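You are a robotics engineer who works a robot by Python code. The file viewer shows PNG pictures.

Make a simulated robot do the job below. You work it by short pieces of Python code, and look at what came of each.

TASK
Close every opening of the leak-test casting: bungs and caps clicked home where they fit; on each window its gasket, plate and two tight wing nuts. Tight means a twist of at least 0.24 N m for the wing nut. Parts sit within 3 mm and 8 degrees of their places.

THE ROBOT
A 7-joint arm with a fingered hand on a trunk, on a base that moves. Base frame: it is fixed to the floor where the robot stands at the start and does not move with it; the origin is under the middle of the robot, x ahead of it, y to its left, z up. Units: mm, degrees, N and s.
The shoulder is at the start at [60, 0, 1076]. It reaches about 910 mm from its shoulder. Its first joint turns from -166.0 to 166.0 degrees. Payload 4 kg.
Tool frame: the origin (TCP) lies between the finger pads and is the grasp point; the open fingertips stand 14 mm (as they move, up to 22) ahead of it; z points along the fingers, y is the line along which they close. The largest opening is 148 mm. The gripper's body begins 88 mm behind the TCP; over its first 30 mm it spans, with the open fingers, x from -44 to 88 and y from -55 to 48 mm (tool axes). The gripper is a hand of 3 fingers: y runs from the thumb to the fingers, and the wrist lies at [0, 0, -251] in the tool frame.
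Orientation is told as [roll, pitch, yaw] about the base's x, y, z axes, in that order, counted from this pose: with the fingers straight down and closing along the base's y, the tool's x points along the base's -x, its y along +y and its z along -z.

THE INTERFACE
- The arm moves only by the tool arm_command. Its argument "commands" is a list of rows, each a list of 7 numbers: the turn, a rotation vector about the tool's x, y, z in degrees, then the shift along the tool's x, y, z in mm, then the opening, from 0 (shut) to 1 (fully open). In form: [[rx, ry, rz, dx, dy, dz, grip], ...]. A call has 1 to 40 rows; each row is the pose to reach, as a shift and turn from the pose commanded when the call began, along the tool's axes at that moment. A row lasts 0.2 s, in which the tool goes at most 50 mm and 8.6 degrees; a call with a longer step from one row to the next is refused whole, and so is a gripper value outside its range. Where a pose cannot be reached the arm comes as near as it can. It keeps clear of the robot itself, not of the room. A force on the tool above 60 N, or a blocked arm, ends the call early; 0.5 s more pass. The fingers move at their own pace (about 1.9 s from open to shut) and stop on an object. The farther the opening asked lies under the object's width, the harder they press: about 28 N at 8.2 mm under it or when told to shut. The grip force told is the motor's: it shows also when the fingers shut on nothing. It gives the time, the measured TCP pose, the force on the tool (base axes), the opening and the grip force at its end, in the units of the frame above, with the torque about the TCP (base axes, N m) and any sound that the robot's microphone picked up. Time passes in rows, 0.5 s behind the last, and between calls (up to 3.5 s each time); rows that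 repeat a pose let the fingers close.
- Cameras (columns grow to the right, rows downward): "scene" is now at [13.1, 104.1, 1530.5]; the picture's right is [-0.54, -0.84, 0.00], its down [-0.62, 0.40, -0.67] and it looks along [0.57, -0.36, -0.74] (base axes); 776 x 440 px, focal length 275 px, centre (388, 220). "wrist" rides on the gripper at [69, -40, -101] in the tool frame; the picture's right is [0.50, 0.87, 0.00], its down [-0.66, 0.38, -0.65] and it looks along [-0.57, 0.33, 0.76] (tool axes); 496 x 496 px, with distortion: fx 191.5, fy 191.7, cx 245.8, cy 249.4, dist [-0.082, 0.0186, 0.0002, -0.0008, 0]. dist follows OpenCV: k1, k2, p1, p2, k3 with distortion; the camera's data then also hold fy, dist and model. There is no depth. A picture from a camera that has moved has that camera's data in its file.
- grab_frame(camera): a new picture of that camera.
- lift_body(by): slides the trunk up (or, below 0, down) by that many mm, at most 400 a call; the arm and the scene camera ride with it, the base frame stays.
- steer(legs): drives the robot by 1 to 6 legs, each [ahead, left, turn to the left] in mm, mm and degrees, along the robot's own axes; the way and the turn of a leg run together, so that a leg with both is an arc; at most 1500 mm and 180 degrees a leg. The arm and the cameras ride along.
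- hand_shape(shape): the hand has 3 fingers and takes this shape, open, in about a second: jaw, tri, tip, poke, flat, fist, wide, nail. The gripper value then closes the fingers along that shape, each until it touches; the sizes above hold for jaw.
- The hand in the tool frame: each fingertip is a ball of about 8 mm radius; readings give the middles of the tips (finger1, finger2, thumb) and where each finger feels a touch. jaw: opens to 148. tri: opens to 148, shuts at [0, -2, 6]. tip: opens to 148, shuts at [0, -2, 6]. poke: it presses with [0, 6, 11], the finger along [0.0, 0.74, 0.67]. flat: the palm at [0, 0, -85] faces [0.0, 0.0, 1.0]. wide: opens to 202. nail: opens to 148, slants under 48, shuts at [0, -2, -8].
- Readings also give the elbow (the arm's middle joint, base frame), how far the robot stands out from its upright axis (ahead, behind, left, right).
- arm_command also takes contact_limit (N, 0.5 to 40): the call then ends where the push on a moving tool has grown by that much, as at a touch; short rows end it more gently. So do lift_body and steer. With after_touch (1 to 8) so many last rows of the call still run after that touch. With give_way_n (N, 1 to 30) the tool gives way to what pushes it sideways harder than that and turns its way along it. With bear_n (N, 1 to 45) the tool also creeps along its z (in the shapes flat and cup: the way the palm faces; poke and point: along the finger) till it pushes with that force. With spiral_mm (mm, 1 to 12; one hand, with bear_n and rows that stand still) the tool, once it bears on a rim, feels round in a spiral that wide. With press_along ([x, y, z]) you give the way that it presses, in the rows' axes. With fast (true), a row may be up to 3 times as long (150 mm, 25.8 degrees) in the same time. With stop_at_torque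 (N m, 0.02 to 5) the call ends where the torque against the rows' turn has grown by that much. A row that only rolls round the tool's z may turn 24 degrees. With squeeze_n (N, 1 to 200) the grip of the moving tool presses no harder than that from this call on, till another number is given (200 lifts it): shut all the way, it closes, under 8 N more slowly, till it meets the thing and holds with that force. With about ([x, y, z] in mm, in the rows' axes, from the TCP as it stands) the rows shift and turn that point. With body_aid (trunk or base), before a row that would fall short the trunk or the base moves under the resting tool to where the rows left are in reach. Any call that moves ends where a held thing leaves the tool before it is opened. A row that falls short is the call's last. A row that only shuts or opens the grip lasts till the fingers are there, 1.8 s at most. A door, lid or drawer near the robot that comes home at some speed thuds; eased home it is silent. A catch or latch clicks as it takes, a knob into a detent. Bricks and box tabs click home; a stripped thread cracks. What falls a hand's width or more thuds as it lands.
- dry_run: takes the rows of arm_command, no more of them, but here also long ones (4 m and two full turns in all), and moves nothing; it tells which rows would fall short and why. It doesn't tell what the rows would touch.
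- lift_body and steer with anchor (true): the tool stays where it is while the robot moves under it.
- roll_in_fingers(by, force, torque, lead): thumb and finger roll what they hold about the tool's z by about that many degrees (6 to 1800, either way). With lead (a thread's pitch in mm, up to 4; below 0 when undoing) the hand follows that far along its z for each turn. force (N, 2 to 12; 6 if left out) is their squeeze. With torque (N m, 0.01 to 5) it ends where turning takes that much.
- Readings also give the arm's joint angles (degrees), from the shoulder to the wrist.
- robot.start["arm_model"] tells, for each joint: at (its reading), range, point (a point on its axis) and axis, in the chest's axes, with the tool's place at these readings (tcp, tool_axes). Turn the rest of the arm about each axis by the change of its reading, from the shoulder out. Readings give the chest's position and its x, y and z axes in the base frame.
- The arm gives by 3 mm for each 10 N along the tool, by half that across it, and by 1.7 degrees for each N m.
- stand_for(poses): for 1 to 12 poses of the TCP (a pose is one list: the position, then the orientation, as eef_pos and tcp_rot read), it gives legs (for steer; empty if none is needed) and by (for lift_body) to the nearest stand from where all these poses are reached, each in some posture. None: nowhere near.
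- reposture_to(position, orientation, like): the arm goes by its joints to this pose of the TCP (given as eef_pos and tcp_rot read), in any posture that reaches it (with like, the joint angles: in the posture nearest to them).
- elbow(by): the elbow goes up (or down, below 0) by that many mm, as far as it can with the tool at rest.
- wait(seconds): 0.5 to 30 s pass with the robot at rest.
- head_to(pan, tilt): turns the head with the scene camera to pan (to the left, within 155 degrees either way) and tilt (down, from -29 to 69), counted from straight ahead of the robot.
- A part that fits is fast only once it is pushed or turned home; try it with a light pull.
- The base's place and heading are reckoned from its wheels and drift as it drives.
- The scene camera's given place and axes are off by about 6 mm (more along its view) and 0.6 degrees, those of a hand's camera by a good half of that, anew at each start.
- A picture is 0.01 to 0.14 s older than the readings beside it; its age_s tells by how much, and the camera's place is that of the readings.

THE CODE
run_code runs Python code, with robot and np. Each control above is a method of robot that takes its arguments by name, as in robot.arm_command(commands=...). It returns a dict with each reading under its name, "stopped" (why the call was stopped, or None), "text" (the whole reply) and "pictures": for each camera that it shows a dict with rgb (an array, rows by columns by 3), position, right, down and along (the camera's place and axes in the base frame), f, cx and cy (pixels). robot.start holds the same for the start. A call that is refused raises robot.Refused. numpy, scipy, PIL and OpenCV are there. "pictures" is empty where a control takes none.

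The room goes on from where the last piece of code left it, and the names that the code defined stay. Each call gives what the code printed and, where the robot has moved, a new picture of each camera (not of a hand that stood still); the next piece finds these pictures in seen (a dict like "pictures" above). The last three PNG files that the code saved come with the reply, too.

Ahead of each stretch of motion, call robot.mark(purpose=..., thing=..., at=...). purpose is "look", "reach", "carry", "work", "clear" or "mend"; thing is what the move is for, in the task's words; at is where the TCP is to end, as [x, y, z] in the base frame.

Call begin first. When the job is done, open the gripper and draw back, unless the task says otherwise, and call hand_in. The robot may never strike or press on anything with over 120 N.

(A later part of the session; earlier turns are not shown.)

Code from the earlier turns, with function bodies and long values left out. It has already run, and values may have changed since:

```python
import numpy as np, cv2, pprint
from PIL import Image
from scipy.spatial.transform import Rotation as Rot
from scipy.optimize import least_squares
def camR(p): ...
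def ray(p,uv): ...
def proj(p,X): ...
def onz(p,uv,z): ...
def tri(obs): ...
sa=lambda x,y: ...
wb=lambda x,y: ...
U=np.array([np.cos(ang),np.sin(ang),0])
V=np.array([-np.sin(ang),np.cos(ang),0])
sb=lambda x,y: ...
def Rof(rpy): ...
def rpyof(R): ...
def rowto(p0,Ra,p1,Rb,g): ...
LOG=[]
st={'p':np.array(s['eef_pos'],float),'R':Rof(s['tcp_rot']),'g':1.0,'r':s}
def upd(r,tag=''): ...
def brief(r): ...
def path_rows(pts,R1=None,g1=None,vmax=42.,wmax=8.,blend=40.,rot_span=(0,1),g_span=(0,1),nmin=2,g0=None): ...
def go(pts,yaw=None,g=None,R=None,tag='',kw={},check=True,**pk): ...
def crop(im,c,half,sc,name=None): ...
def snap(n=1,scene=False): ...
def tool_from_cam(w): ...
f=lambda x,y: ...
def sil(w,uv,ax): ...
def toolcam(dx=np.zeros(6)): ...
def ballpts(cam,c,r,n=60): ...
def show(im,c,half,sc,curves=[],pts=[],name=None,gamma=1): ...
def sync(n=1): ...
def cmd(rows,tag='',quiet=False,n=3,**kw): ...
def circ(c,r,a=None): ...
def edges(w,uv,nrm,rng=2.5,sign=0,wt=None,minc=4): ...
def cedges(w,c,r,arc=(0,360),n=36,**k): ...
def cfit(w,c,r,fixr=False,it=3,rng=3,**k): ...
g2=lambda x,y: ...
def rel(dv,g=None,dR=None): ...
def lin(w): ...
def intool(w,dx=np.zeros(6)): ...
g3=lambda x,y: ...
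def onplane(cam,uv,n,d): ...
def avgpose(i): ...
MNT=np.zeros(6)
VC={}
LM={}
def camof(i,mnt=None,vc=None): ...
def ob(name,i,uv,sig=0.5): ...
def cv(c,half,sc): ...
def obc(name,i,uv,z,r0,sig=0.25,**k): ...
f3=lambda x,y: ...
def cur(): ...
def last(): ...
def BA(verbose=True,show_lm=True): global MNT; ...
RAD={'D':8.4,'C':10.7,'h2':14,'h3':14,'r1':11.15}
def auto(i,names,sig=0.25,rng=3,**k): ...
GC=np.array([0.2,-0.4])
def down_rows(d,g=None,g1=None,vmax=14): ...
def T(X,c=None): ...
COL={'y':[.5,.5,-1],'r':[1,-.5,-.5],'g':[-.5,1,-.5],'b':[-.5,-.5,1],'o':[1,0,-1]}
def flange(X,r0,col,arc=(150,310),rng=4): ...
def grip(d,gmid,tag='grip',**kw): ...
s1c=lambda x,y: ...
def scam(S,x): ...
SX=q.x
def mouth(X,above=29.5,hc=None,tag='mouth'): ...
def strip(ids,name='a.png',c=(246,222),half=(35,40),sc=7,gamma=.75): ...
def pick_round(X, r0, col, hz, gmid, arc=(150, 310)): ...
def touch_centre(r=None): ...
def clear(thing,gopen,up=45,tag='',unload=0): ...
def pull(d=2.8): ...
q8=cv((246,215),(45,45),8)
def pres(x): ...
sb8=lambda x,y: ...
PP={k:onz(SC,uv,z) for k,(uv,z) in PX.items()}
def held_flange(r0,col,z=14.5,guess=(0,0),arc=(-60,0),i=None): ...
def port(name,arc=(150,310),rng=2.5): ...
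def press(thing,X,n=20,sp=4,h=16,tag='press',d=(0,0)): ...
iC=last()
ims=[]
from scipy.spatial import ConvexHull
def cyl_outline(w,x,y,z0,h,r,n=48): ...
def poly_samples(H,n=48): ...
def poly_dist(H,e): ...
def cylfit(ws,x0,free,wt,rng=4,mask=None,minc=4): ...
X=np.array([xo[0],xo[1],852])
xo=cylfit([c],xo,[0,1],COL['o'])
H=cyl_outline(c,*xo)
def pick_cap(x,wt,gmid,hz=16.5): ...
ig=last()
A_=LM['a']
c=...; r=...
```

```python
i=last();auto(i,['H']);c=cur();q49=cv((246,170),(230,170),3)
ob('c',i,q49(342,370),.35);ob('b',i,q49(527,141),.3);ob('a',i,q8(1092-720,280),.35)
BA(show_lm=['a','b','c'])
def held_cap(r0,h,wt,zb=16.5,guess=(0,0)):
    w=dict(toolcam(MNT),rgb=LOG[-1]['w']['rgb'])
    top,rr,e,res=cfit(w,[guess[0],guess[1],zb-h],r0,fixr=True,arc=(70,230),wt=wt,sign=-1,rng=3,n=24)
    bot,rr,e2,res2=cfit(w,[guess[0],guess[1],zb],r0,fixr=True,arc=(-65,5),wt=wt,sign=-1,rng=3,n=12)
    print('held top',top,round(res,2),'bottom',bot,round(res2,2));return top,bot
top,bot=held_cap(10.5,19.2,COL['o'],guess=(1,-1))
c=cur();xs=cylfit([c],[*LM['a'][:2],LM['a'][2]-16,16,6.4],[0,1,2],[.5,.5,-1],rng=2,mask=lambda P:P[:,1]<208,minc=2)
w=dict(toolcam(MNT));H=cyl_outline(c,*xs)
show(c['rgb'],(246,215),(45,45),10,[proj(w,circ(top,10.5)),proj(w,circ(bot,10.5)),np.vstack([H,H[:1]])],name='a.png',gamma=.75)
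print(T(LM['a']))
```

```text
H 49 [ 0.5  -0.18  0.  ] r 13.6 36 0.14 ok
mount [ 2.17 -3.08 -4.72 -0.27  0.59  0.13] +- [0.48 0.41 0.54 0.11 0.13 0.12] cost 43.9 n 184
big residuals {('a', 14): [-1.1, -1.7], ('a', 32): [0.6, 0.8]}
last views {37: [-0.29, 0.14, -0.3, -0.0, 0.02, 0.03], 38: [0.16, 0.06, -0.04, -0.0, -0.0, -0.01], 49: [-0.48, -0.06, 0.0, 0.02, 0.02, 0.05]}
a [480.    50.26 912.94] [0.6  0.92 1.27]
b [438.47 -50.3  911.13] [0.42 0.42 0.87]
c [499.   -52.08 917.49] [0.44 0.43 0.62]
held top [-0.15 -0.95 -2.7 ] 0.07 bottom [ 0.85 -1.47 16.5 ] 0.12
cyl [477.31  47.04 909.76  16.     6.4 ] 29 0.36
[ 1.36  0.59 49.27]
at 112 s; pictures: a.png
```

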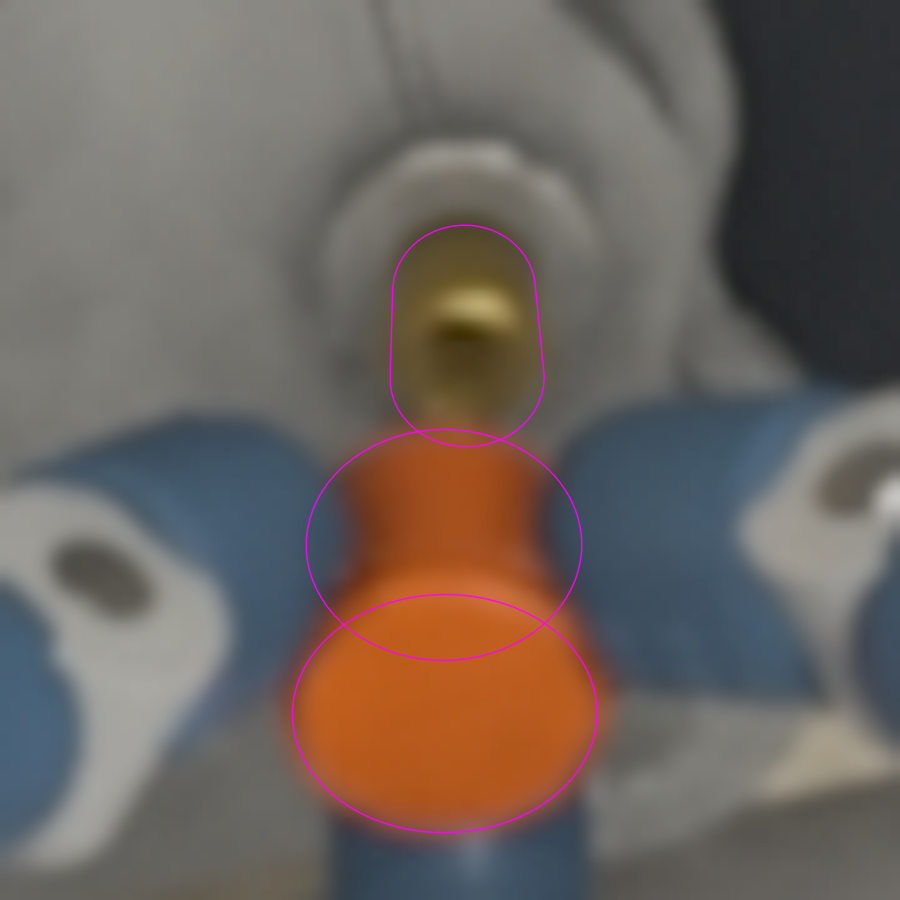

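```python
for n,r0,ids in [('b',8,(14,32,37,49)),('c',4,(32,37,49)),('d',8,(5,6,10))]:
    for j in ids:
        w=camof(j);cc,rr,e,res=cfit(w,LM[n],r0,rng=2,sign=1);print(n,j,cc-LM[n],round(rr,2),len(e),round(res,2))
def loc(obs,i=None,prior=(.9,.9,.9,.1,.1,.13)):
    i=last() if i is None else i
    def rs(v):
        c=camof(i,vc=v);return np.r_[np.concatenate([(proj(c,X)[0]-uv)/sg for X,uv,sg in obs]),v/np.array(prior)]
    q=least_squares(rs,np.zeros(6),loss='soft_l1',f_scale=2);VC[i]=q.x;print('loc',q.x,'res',(q.fun[:-6]).round(1));cur()
def ring_obs(names,i=None,rng=3):
    i=last() if i is None else i;w=camof(i);out=[]
    for n in names:
        uv=proj(w,LM[n])[0]
        if not(8<uv[0]<488 and 8<uv[1]<488): continue
        try: cc,rr,e,res=cfit(lin(w) if n[0].isupper() else w,LM[n],RAD[n],rng=rng,sign=1)
        except Exception: continue
        ok=len(e)>=24 and abs(rr-RAD[n])<0.7 and res<0.25
        print(' ring',n,cc-LM[n],round(rr,2),len(e),round(res,2),ok)
        if ok: out.append((LM[n],proj(w,cc)[0],.35))
    return out
RAD['b']=8.0;RAD['c']=3.9;RAD['d']=8.0;RAD['H']=13.6
hc=np.array([1.1,-1.3])
r=mouth(LM['a'],above=22,hc=hc)
o=ring_obs(['H','b','c']);loc(o);t=T(LM['a']);d=t[:2]-hc;print('left over',d,t[2])
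r=press('orange cap',LM['a'],h=1,d=d if np.linalg.norm(d)>0.7 else (0,0))
if 'snap' in r['text']: r=pull()
strip(range(last()-2,last()+1))
```

```text
b 14 [0.29 0.49 0.  ] 8.39 36 0.05
b 32 [0.33 0.5  0.  ] 8.49 36 0.09
b 37 [0.47 0.25 0.  ] 8.26 36 0.1
b 49 [0.28 0.27 0.  ] 8.49 36 0.08
c 32 [0.11 0.15 0.  ] 4.4 36 0.06
c 37 [ 0.1  -0.12  0.  ] 4.12 36 0.05
c 49 [ 0.13 -0.24  0.  ] 4.44 35 0.06
d 5 [0.81 0.47 0.  ] 8.07 36 0.17
d 6 [0.95 0.69 0.  ] 8.25 34 0.12
d 10 [0.57 0.53 0.  ] 8.19 36 0.1
shift [ 0.26  1.89 27.27]
#50 t=113.4 eef_pos=[481.1, 52.3, 933.3] tcp_rot=[0.2, -0.1, 19.6] wrist_force=[-0.3, 1.2, -0.9] torque=[0.01, -0.02, -0.02] opening=19.8 gripper_force=28.3 | stopped: None
    fingertips: [[14.2, 7.0, 5.0], [-10.7, 7.3, 4.2], [-0.4, -16.9, 4.0]]
    touch: [[10.9, 3.7, 5.3], [-6.6, 4.6, 4.8], [0.8, -11.9, 4.9]]
    joint angles: [-143.4, -46.4, -122.9, 112.7, -51.3, 50.9, -61.2]
    joints allow a turn about the tool's z of: [250.0, -120.0]
    cam-tcp [482.01  53.71 932.36] [ 0.05 -0.03 19.59]
 ring b [-0.24  0.65  0.  ] 8.58 31 0.07 True
 ring c [-0.65 -0.02  0.  ] 4.53 36 0.08 True
loc [-0.24 -0.09  0.68 -0.03  0.03  0.24] res [-0.8 -1.   1.3  1.4]
left over [ 1.05 -0.78] 20.560405016452503
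#51 t=132.3 eef_pos=[480.9, 52.3, 914.0] tcp_rot=[0.4, -0.1, 19.7] wrist_force=[-4.1, 5.6, 6.3] torque=[0.08, 0.06, 0.0] opening=21.0 gripper_force=27.7 | stopped: None
    mean force: [-1.4, 0.42, 4.7]
    fingertips: [[14.7, 8.0, 4.2], [-11.1, 7.7, 4.6], [0.3, -15.3, 3.0]]
    touch: [[10.7, 4.8, 5.1], [-7.1, 5.2, 4.2], [0.6, -11.3, 4.0]]
    joint angles: [-143.3, -49.6, -123.2, 112.8, -55.2, 50.2, -59.0]
    joints allow a turn about the tool's z of: [240.0, -120.0]
    the tool went since the first touch: [0.5, -0.8, -0.5]
    cam-tcp [483.22  52.83 913.68] [ 0.25 -0.   19.8 ]
at 132 s; pictures: scene, wrist, a.png
```

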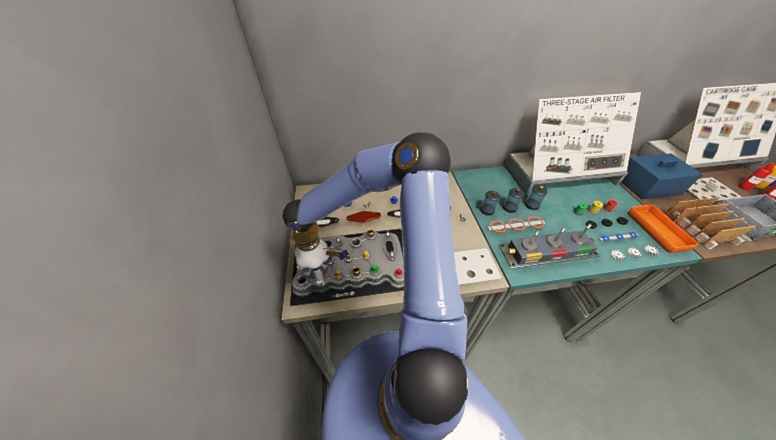

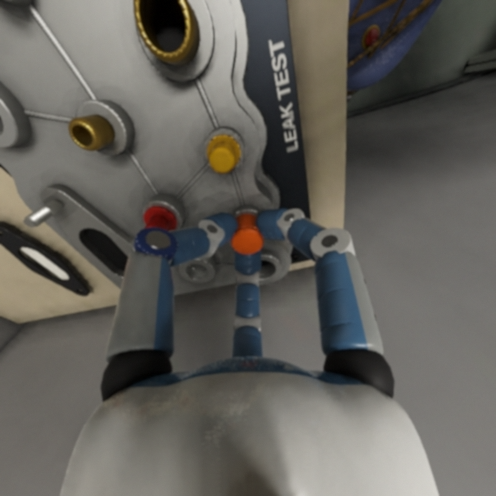

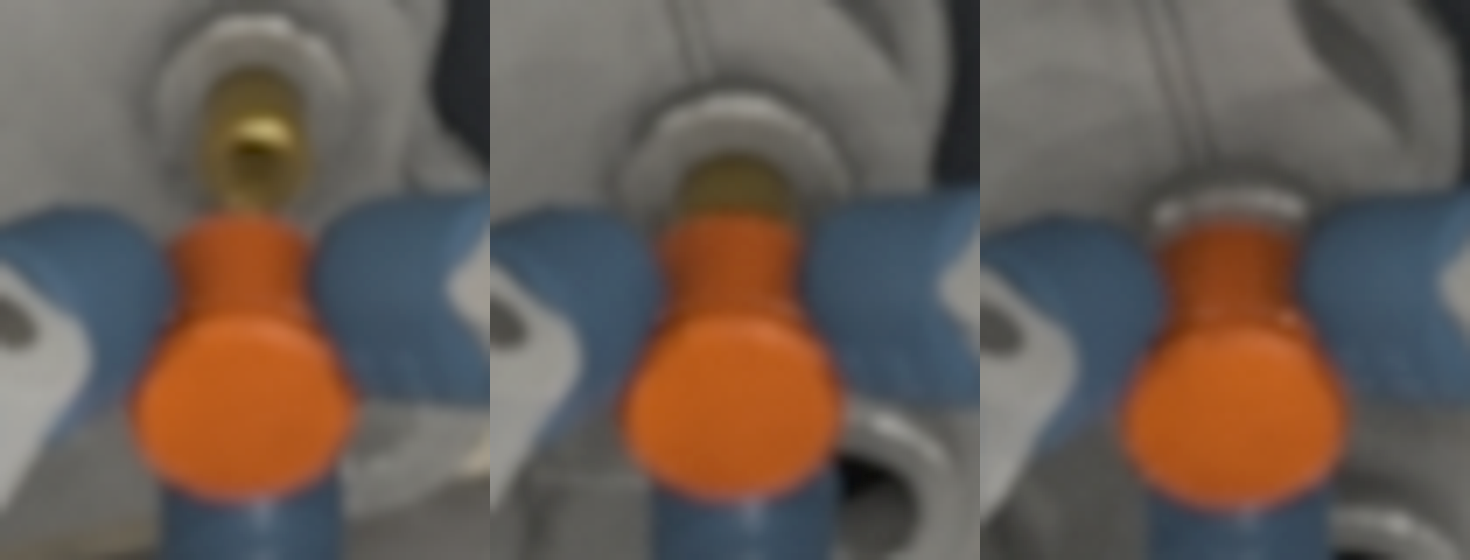

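```python
f_=np.array(r['wrist_force']);dd=st['R'].T@(f_*[1,1,0]*0.15)
r=cmd([[0,0,0,float(dd[0]),float(dd[1]),0,0]]*8,'press a',bear_n=20)
strip([last()-1,last()],sc=10)
```

```text
#52 t=134.0 eef_pos=[481.5, 51.2, 914.3] tcp_rot=[0.3, -0.2, 19.8] wrist_force=[-4.0, 4.3, 19.8] torque=[0.04, 0.14, 0.01] opening=21.7 gripper_force=27.9 | stopped: None
    mean force: [-3.31, 4.25, 17.59]
    fingertips: [[13.8, 9.0, 5.3], [-10.2, 8.2, 4.2], [0.0, -15.6, 2.9]]
    touch: [[10.5, 6.0, 4.7], [-6.0, 6.2, 3.4], [1.0, -11.1, 3.2]]
    joint angles: [-143.6, -49.8, -123.5, 112.8, -55.7, 50.1, -58.7]
    joints allow a turn about the tool's z of: [240.0, -120.0]
    heard: snap
    cam-tcp [482.45  52.18 912.33] [ 0.26 -0.12 19.77]
at 134 s; pictures: scene, wrist, a.png
```

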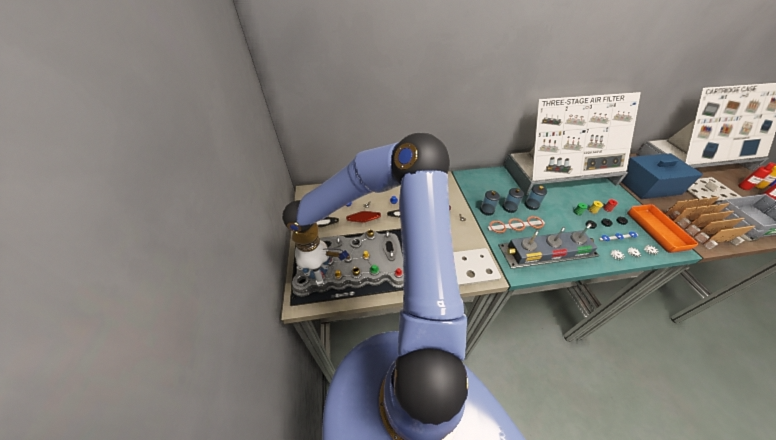

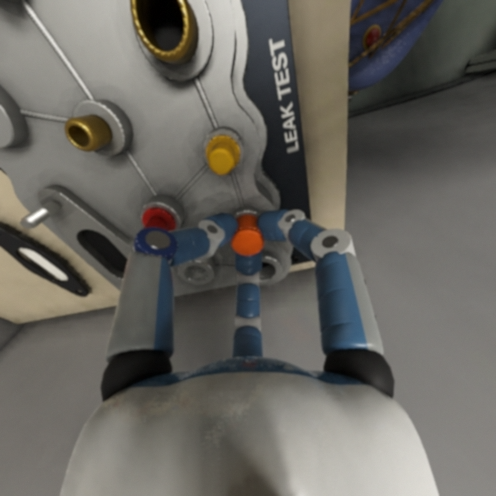

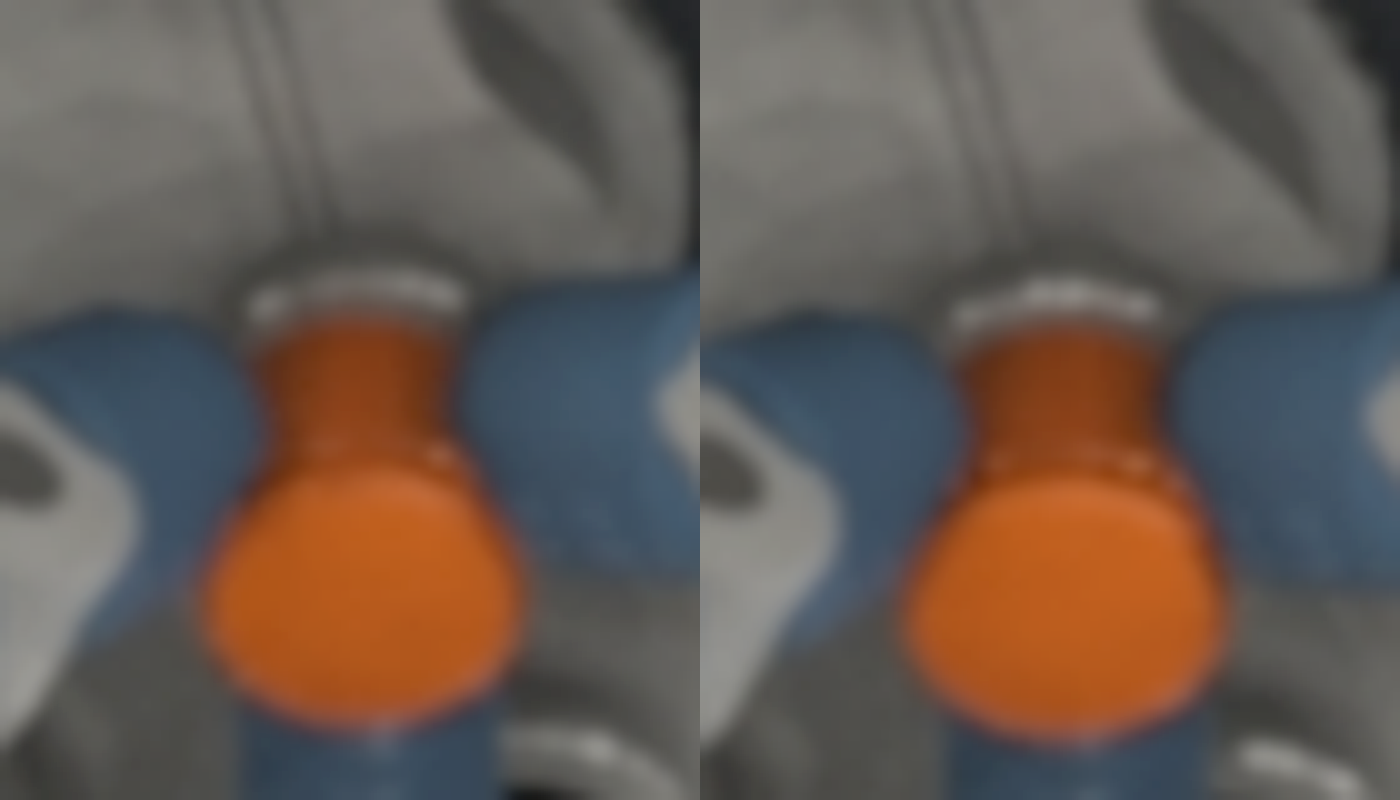

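```python
r=pull(8.0)
r=clear('orange cap',0.32,70,'a');ia=last()
show(LOG[ia]['w']['rgb'],(246,190),(150,130),4,name='a.png',gamma=.8)
w=camof(13);q13=cv((430,300),(66,100),5)
for uv in [q13(330,85),q13(500,170),q13(655,272)]:
    d=ray(w,uv)[0];o=w['position'];print([ (o+d*(y-o[1])/d[1]).round().tolist() for y in (-80,0)])
# wall corner: vertical line
ims=[robot.grab_frame(camera='scene')['pictures']['scene'] for _ in range(5)]
S2=dict(ims[-1]);S2['rgb']=np.mean([i['rgb'] for i in ims],0).round().astype(np.uint8)
show(S2['rgb'],(280,110),(70,110),5,name='b.png',gamma=.8)
show(LOG[18]['w']['rgb'],(60,350),(60,80),7,name='c.png',gamma=.7)
```

```text
#53 t=134.9 eef_pos=[481.4, 49.5, 915.9] tcp_rot=[0.4, 0.0, 19.7] wrist_force=[-1.7, 5.7, 2.1] torque=[0.08, 0.07, 0.03] opening=21.2 gripper_force=27.9 | stopped: None
    mean force: [-2.08, 6.03, 1.23]
    fingertips: [[13.8, 9.0, 5.3], [-10.2, 8.2, 4.2], [-0.3, -15.0, 4.0]]
    touch: [[11.5, 4.9, 5.3], [-7.3, 5.6, 3.4], [0.5, -10.6, 3.7]]
    joint angles: [-141.6, -51.8, -120.4, 113.0, -58.2, 52.3, -57.1]
    joints allow a turn about the tool's z of: [250.0, -120.0]
    cam-tcp [481.92  51.73 914.19] [ 0.3  -0.15 19.72]
#54 t=138.6 eef_pos=[480.9, 49.4, 984.2] tcp_rot=[0.4, -0.1, 19.7] wrist_force=[-0.3, -0.2, 0.1] torque=[0.01, 0.03, 0.02] opening=47.9 gripper_force=0.0 | stopped: None
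    fingertips: [[27.1, 16.1, 5.4], [-27.1, 16.2, 5.9], [-0.4, -31.9, 5.8]]
    joint angles: [-136.3, -46.2, -111.6, 111.4, -50.5, 59.8, -61.9]
    joints allow a turn about the tool's z of: [250.0, -120.0]
    cam-tcp [480.86  51.4  982.7 ] [ 0.35  0.03 19.84]
[[44.0, -80.0, 638.0], [8.0, 0.0, 573.0]]
[[33.0, -80.0, 713.0], [-5.0, 0.0, 661.0]]
[[33.0, -80.0, 772.0], [-5.0, 0.0, 732.0]]
at 139 s; pictures: scene, wrist, a.png, b.png, c.png
```

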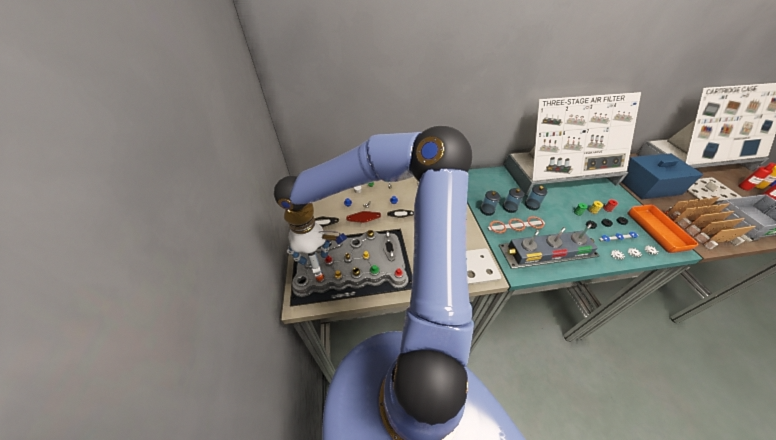

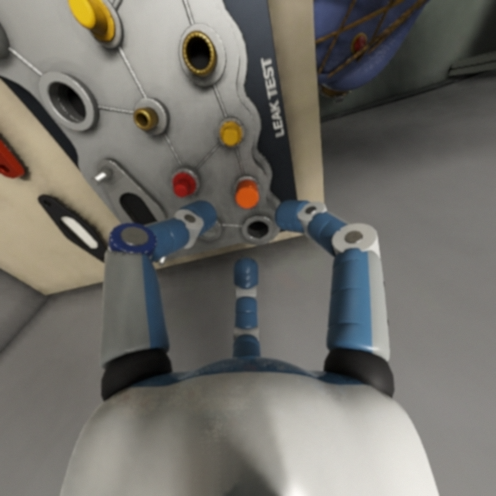

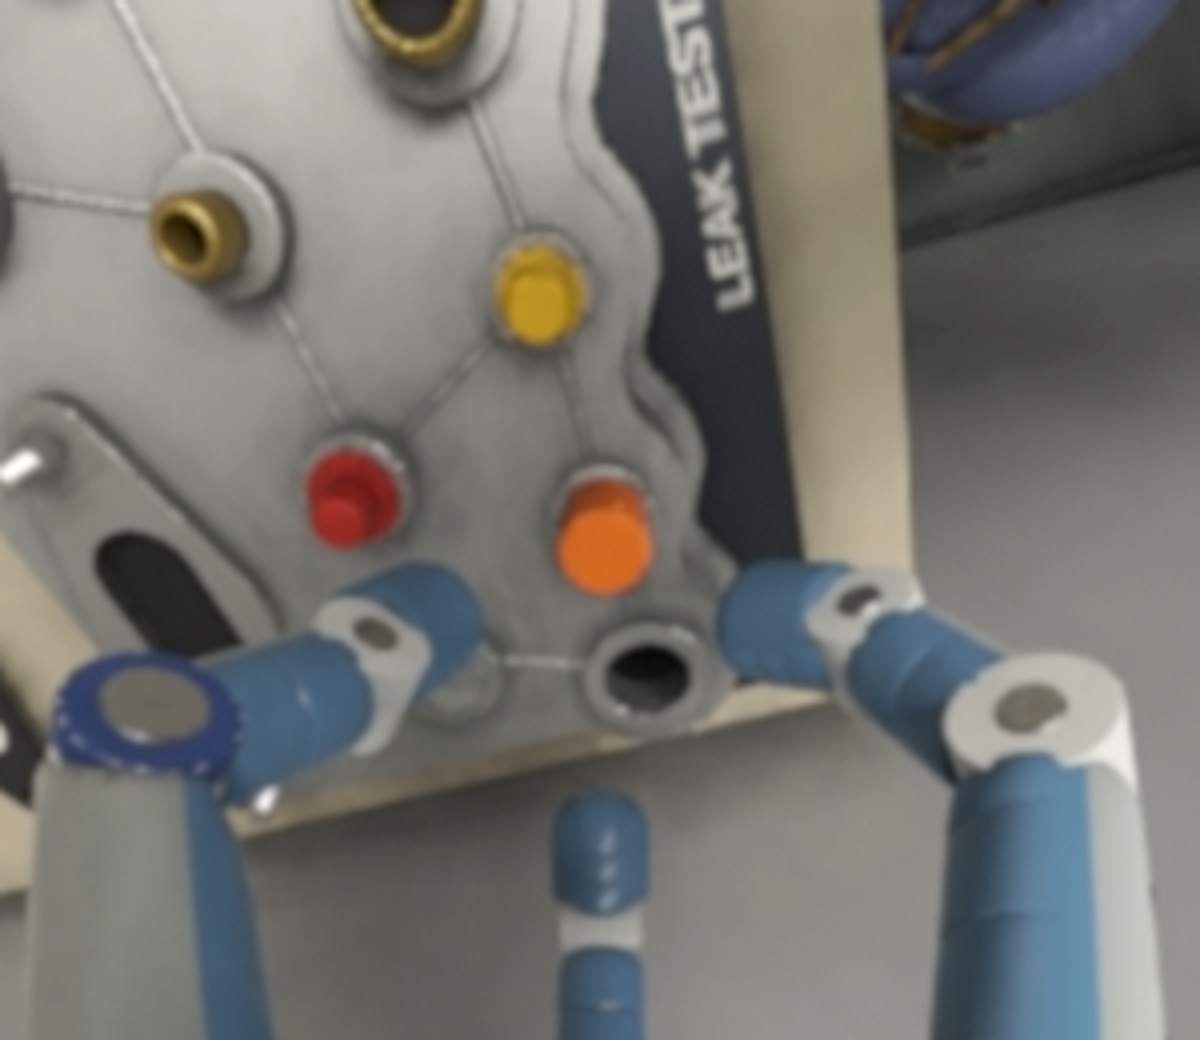

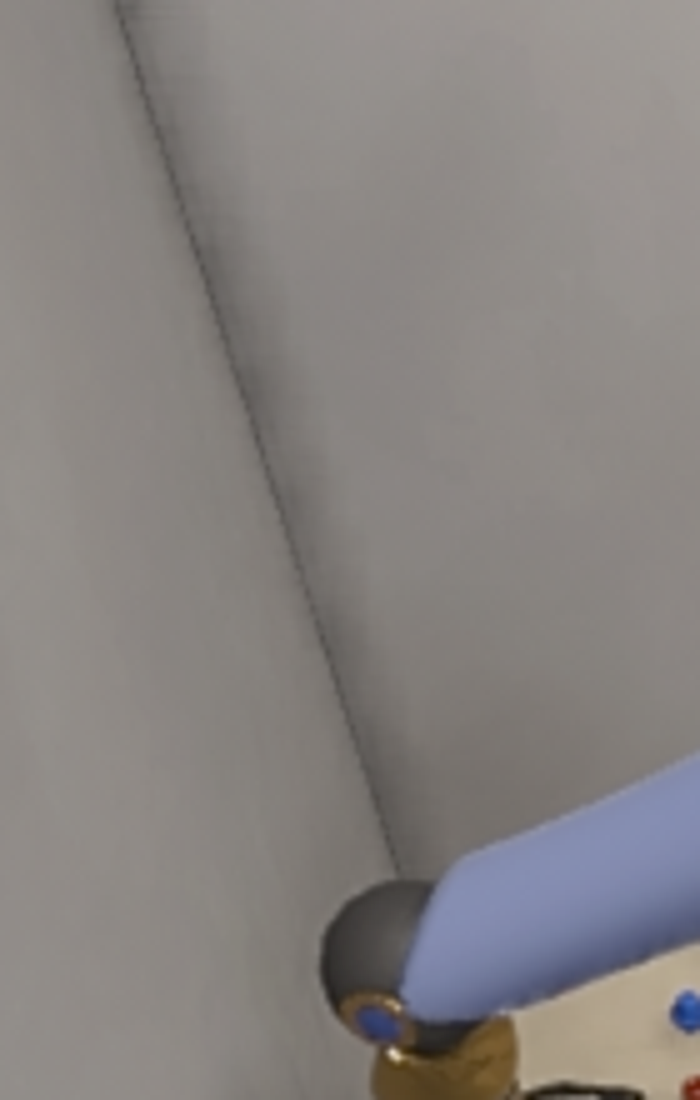

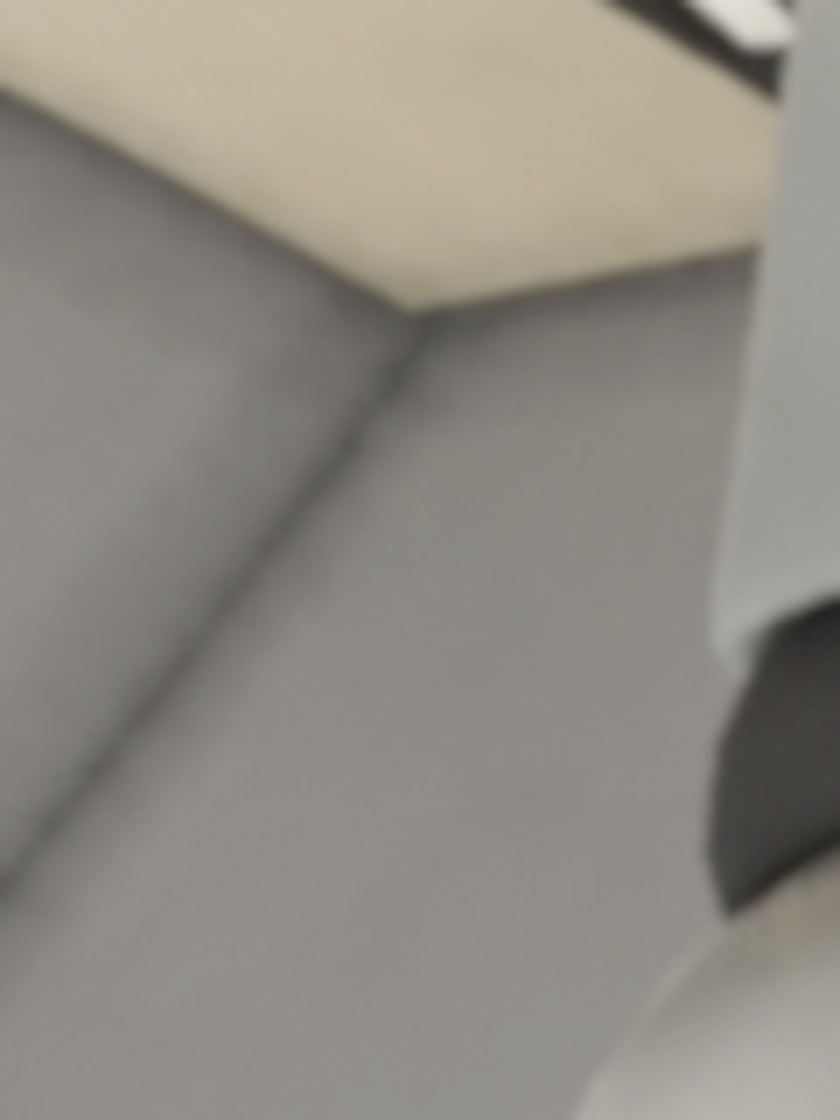

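```python
SC2=scam(S2,SX);qs=cv((280,110),(70,110),5);qw=cv((60,350),(60,80),7)
def az(c,uvs): d=ray(c,uvs)[:,:2];d/=np.linalg.norm(d,axis=1)[:,None];print(np.degrees(np.arctan2(d[:,1],d[:,0])));return c['position'][:2],d.mean(0)
L_=[az(SC2,[qs(120,10),qs(262,450),qs(398,870)]),az(camof(18),[qw(400,365),qw(235,590),qw(10,880)]),az(camof(5),[f3(300,1020),f3(235,1130)])]
A_=sum(np.eye(2)-np.outer(d,d) for o,d in L_);b_=sum((np.eye(2)-np.outer(d,d))@o for o,d in L_);Xc=np.r_[np.linalg.solve(A_,b_),0];print('corner',Xc,Xc@U,Xc@V)
w=camof(18);Xt=onz(w,qw(415,312),852);print('table corner',Xt@U,Xt@V)
auto(ia,['H']);q54=cv((246,190),(150,130),4)
cA,rA=obc('A',ia,q54(648,678),895,13.5,rng=2)
for n in ['b','c']:
    for j in (14,18,32,37,49,54):
        w=camof(j)
        try:
            cc,rr,e,res=cfit(w,LM[n],8.4 if n=='b' else 4.3,rng=2,sign=1)
            if len(e)>30 and res<.15: ob(n,j,proj(w,cc)[0],.25)
        except Exception: pass
RAD['b']=8.45;RAD['c']=4.4;RAD['d']=8.3
BA(show_lm=['A','E','H','a','b','c','d','s1','s2','s3','s4'])
```

```text
[-8.35 -8.35 -8.37]
[2.75 2.8  2.93]
[12.61 12.24]
corner [1029.7   -37.55    0.  ] 960.5770175661247 372.8041989081821
table corner 921.4029601479266 351.27814776610796
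H 54 [-0.37  0.56  0.  ] r 13.6 36 0.2 REJECT
A 54 [503.83 101.94 895.  ] r 13.64 36 0.19
mount [ 2.15 -3.09 -4.72 -0.26  0.6   0.13] +- [0.48 0.41 0.54 0.11 0.13 0.12] cost 41.8 n 192
big residuals {('a', 14): [-1.0, -1.6], ('a', 32): [0.5, 0.9]}
last views {38: [0.16, 0.06, -0.04, -0.0, -0.0, -0.01], 49: [-0.43, 0.17, -0.07, 0.0, 0.01, 0.0], 54: [0.32, -0.4, -0.07, -0.0, -0.01, 0.02]}
A [504.77 102.63 893.19] [1.02 1.57 1.97]
E [547.02  57.83 900.71] [0.83 1.02 1.1 ]
H [ 542.27 -103.49  899.22] [0.57 0.48 0.79]
a [479.98  50.4  912.92] [0.58 0.88 1.24]
b [438.72 -49.83 910.96] [0.4  0.41 0.77]
c [499.07 -52.07 917.56] [0.43 0.42 0.61]
d [ 544.95 -161.95  913.48] [0.59 0.54 0.77]
s1 [617.39  47.99 921.67] [7.08 4.56 5.81]
s2 [570.3  -54.72 923.36] [1.14 0.61 1.06]
s3 [ 509.64 -206.62  918.56] [2.28 1.05 3.52]
s4 [ 429.59 -172.03  924.69] [0.45 0.49 1.65]
at 139 s; pictures: none, as the robot has not moved
```

```python
X=PP['b1'];robot.mark(purpose='reach',thing='blue bung',at=[float(X[0]),float(X[1]),878])
r=robot.steer(legs=[[110,-142,0]]);upd(r,'steer');sync(6);brief(r);print(r['chest position'],r['robot x, y, heading'],r['stands out'])
iM=last();c=camof(iM)
show(c['rgb'],(246,170),(250,170),3,[proj(c,circ(LM[n],RAD[n])) for n in ['H','b','c','d']],name='a.png')
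```

```text
#55 t=140.3 eef_pos=[591.1, -95.9, 982.7] tcp_rot=[0.4, 0.0, 19.7] wrist_force=[-0.1, -0.5, 0.2] torque=[-0.01, 0.01, -0.01] opening=47.9 gripper_force=0.0 | stopped: None
    fingertips: [[27.1, 16.1, 5.4], [-27.1, 16.2, 5.9], [-0.4, -31.9, 5.8]]
    joint angles: [-136.3, -46.3, -111.7, 111.4, -50.5, 59.7, -61.9]
[108.8, -143.0, 1153.0] [110.6, -142.0, -0.1] [537.0, 353.0, 310.0, 310.0]
at 140 s; pictures: scene, wrist, a.png
```

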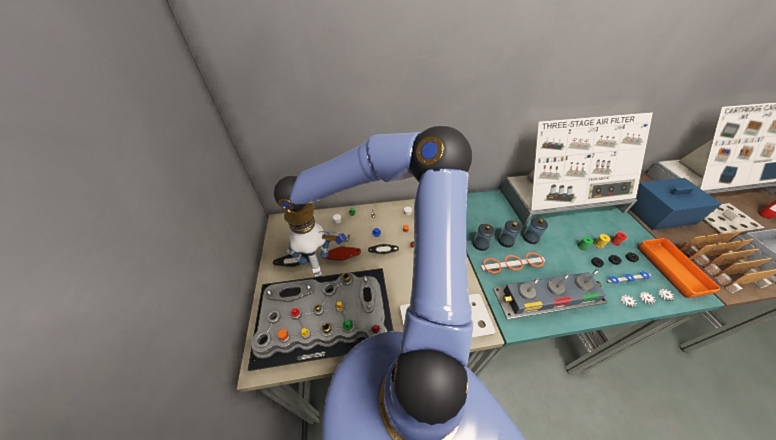

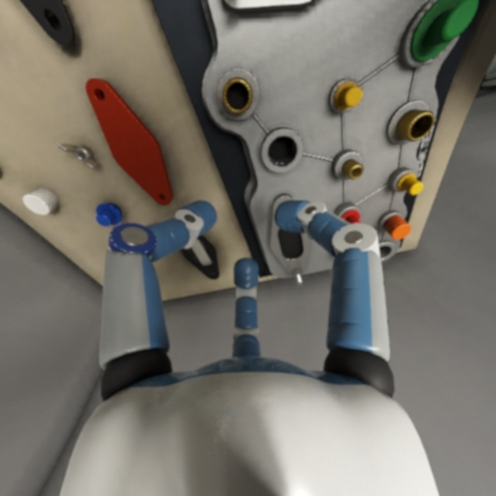

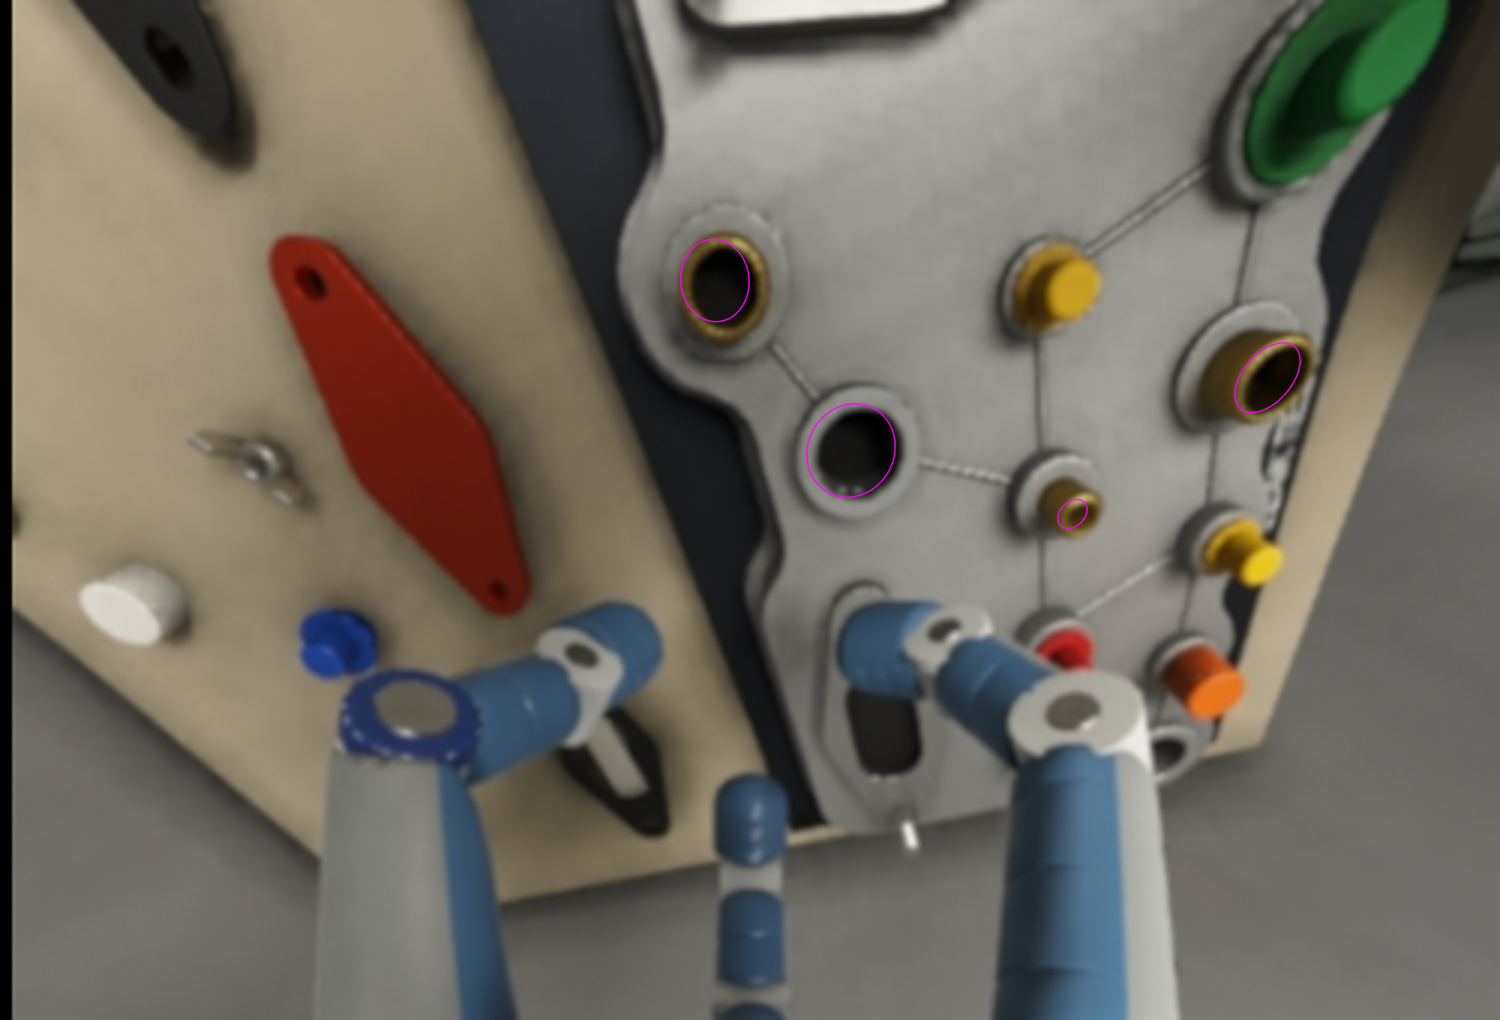

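```python
DR=np.zeros(4);PB=np.array([170.,-142,0])
def avgpose(i):
    L=LOG[i];R=Rot.from_matrix([L['R'],L['Rc']]).mean().as_matrix();p=(L['p']+L['pc'])/2
    if i>=iM:
        Z=Rot.from_euler('z',DR[3],degrees=True).as_matrix();p=Z@(p-PB)+PB+DR[:3];R=Z@R
    return p,R
o=ring_obs(['H','b','c','d'],rng=4);loc(o,prior=(4,4,1.2,.1,.1,.4))
v=VC[iM].copy();p,_=avgpose(iM);DR[3]=v[5]*0.7;Z=Rot.from_euler('z',DR[3],degrees=True).as_matrix()
DR[:3]=p+v[:3]*[1,1,0]-(Z@(p-PB)+PB);VC[iM]=np.zeros(6);print('drift',DR)
for X,uv,sg in o:
    ob([n for n in LM if LM[n] is X][0],iM,uv,.25)
q55=cv((246,170),(250,170),3);ob('s1',iM,q55(911,852),.7);ob('s1',ia,q54(258,812),.8)
loc(o)
def reach(X,yaw,tilt=0):
    R=Rof([0,0,yaw])
    if tilt: R=Rot.from_rotvec(-V*tilt,degrees=True).as_matrix()@R
    d=robot.dry_run(commands=[rowto(st['p'],st['R'],np.array(X)+[0,0,60],R,.3),rowto(st['p'],st['R'],X,R,.3)]);return d['text'].split('\n')[0][:230]
for k,z in [('g2',878),('w1',868),('w2',868),('n2',866),('n3',866),('n4',866)]: print(k,reach([*PP[k][:2],z],20))
print('g2 tilt',reach([*PP['g2'][:2],878],20,6))
for k,z in [('s4',915),('b',912),('A',910)]:
    for yw in (20,-40,-100,70): print(k,yw,reach([*LM[k][:2],z],yw))
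```

```text
ring H [-1.63  2.58  0.  ] 13.93 36 0.09 True
 ring b [-2.21  2.21  0.  ] 8.27 36 0.17 True
 ring c [-2.47  3.06  0.  ] 4.41 36 0.21 True
 ring d [-0.95  2.64  0.  ] 8.32 36 0.08 True
loc [ 1.59 -2.99 -0.62 -0.   -0.   -0.43] res [ 0.2  0.8  0.4 -0.1 -1.5 -0.1  0.4 -0.5]
drift [ 1.35 -0.8   0.   -0.3 ]
loc [ 0.01  0.03 -0.57 -0.   -0.01 -0.1 ] res [ 0.2  0.7  0.3  0.1 -1.6 -0.1  0.6 -0.6]
g2 would fall short: row 2 (row 2: joint 1, 2, 3 at its end (1 is at the shoulder); short by 35.0 mm and 0.0 degrees; no clear posture reaches the last pose from here; it does with the base 100.0 mm ahead and 0.0 to the left; it does
w1 every row is in reach
w2 every row is in reach
n2 every row is in reach
n3 every row is in reach
n4 every row is in reach
g2 tilt every row is in reach
s4 20 every row is in reach
s4 -40 every row is in reach
s4 -100 every row is in reach
s4 70 every row is in reach
b 20 every row is in reach
b -40 every row is in reach
b -100 every row is in reach
b 70 every row is in reach
A 20 every row is in reach
A -40 every row is in reach
A -100 every row is in reach
A 70 every row is in reach
at 140 s; pictures: scene, wrist
```

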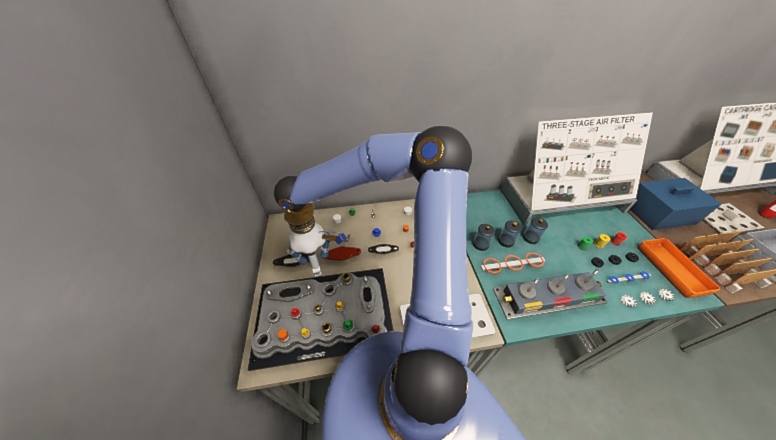

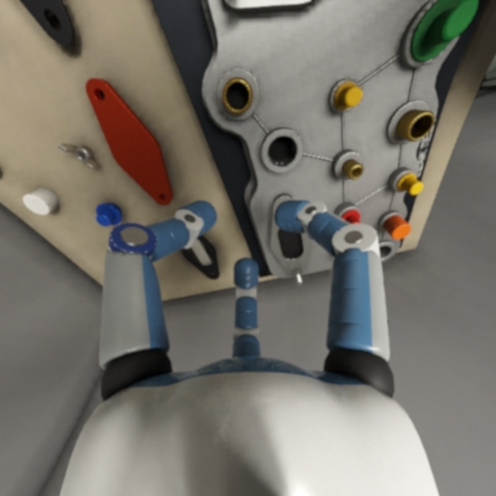

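```python
c=cur();X=onz(c,q55(339,641),863.3);print(X,PP['b1'])
robot.mark(purpose='reach',thing='blue bung',at=[float(X[0]),float(X[1]),878])
r=go([[X[0]-25,X[1]+12,965],[X[0],X[1],910]],yaw=20,g=0.32,tag='pre b1',blend=80,kw=dict(n=5))
c=cur();print(r['chest position'])
cg,rr,e,res=cfit(c,X,16.3,arc=(130,330),wt=COL['b'],sign=-1,rng=4,it=4);print(cg,rr,res)
show(c['rgb'],(246,215),(45,45),10,[proj(c,circ(cg,rr))],name='a.png')
show(c['rgb'],(246,170),(250,170),3,name='b.png')
```

```text
[ 764.31 -183.82  863.3 ] [ 760.7  -180.34  863.  ]
#56 t=142.5 eef_pos=[763.1, -182.0, 911.0] tcp_rot=[0.0, 0.0, 20.3] wrist_force=[0.4, -1.0, 0.6] torque=[0.02, 0.01, 0.0] opening=47.9 gripper_force=0.1 | stopped: None
    fingertips: [[27.1, 16.1, 5.4], [-27.1, 16.2, 5.9], [-0.4, -31.9, 5.8]]
    joint angles: [-149.6, -71.1, -121.5, 65.3, -58.2, 71.7, -86.0]
    joints allow a turn about the tool's z of: [260.0, -90.0]
    cam-tcp [ 761.05 -179.71  909.05] [-0.09 -0.01 20.17]
[108.9, -142.6, 1154.2]
[ 765.87 -183.91  863.3 ] 17.0092084680958 0.09886595708619161
at 142 s; pictures: scene, wrist, a.png, b.png
```

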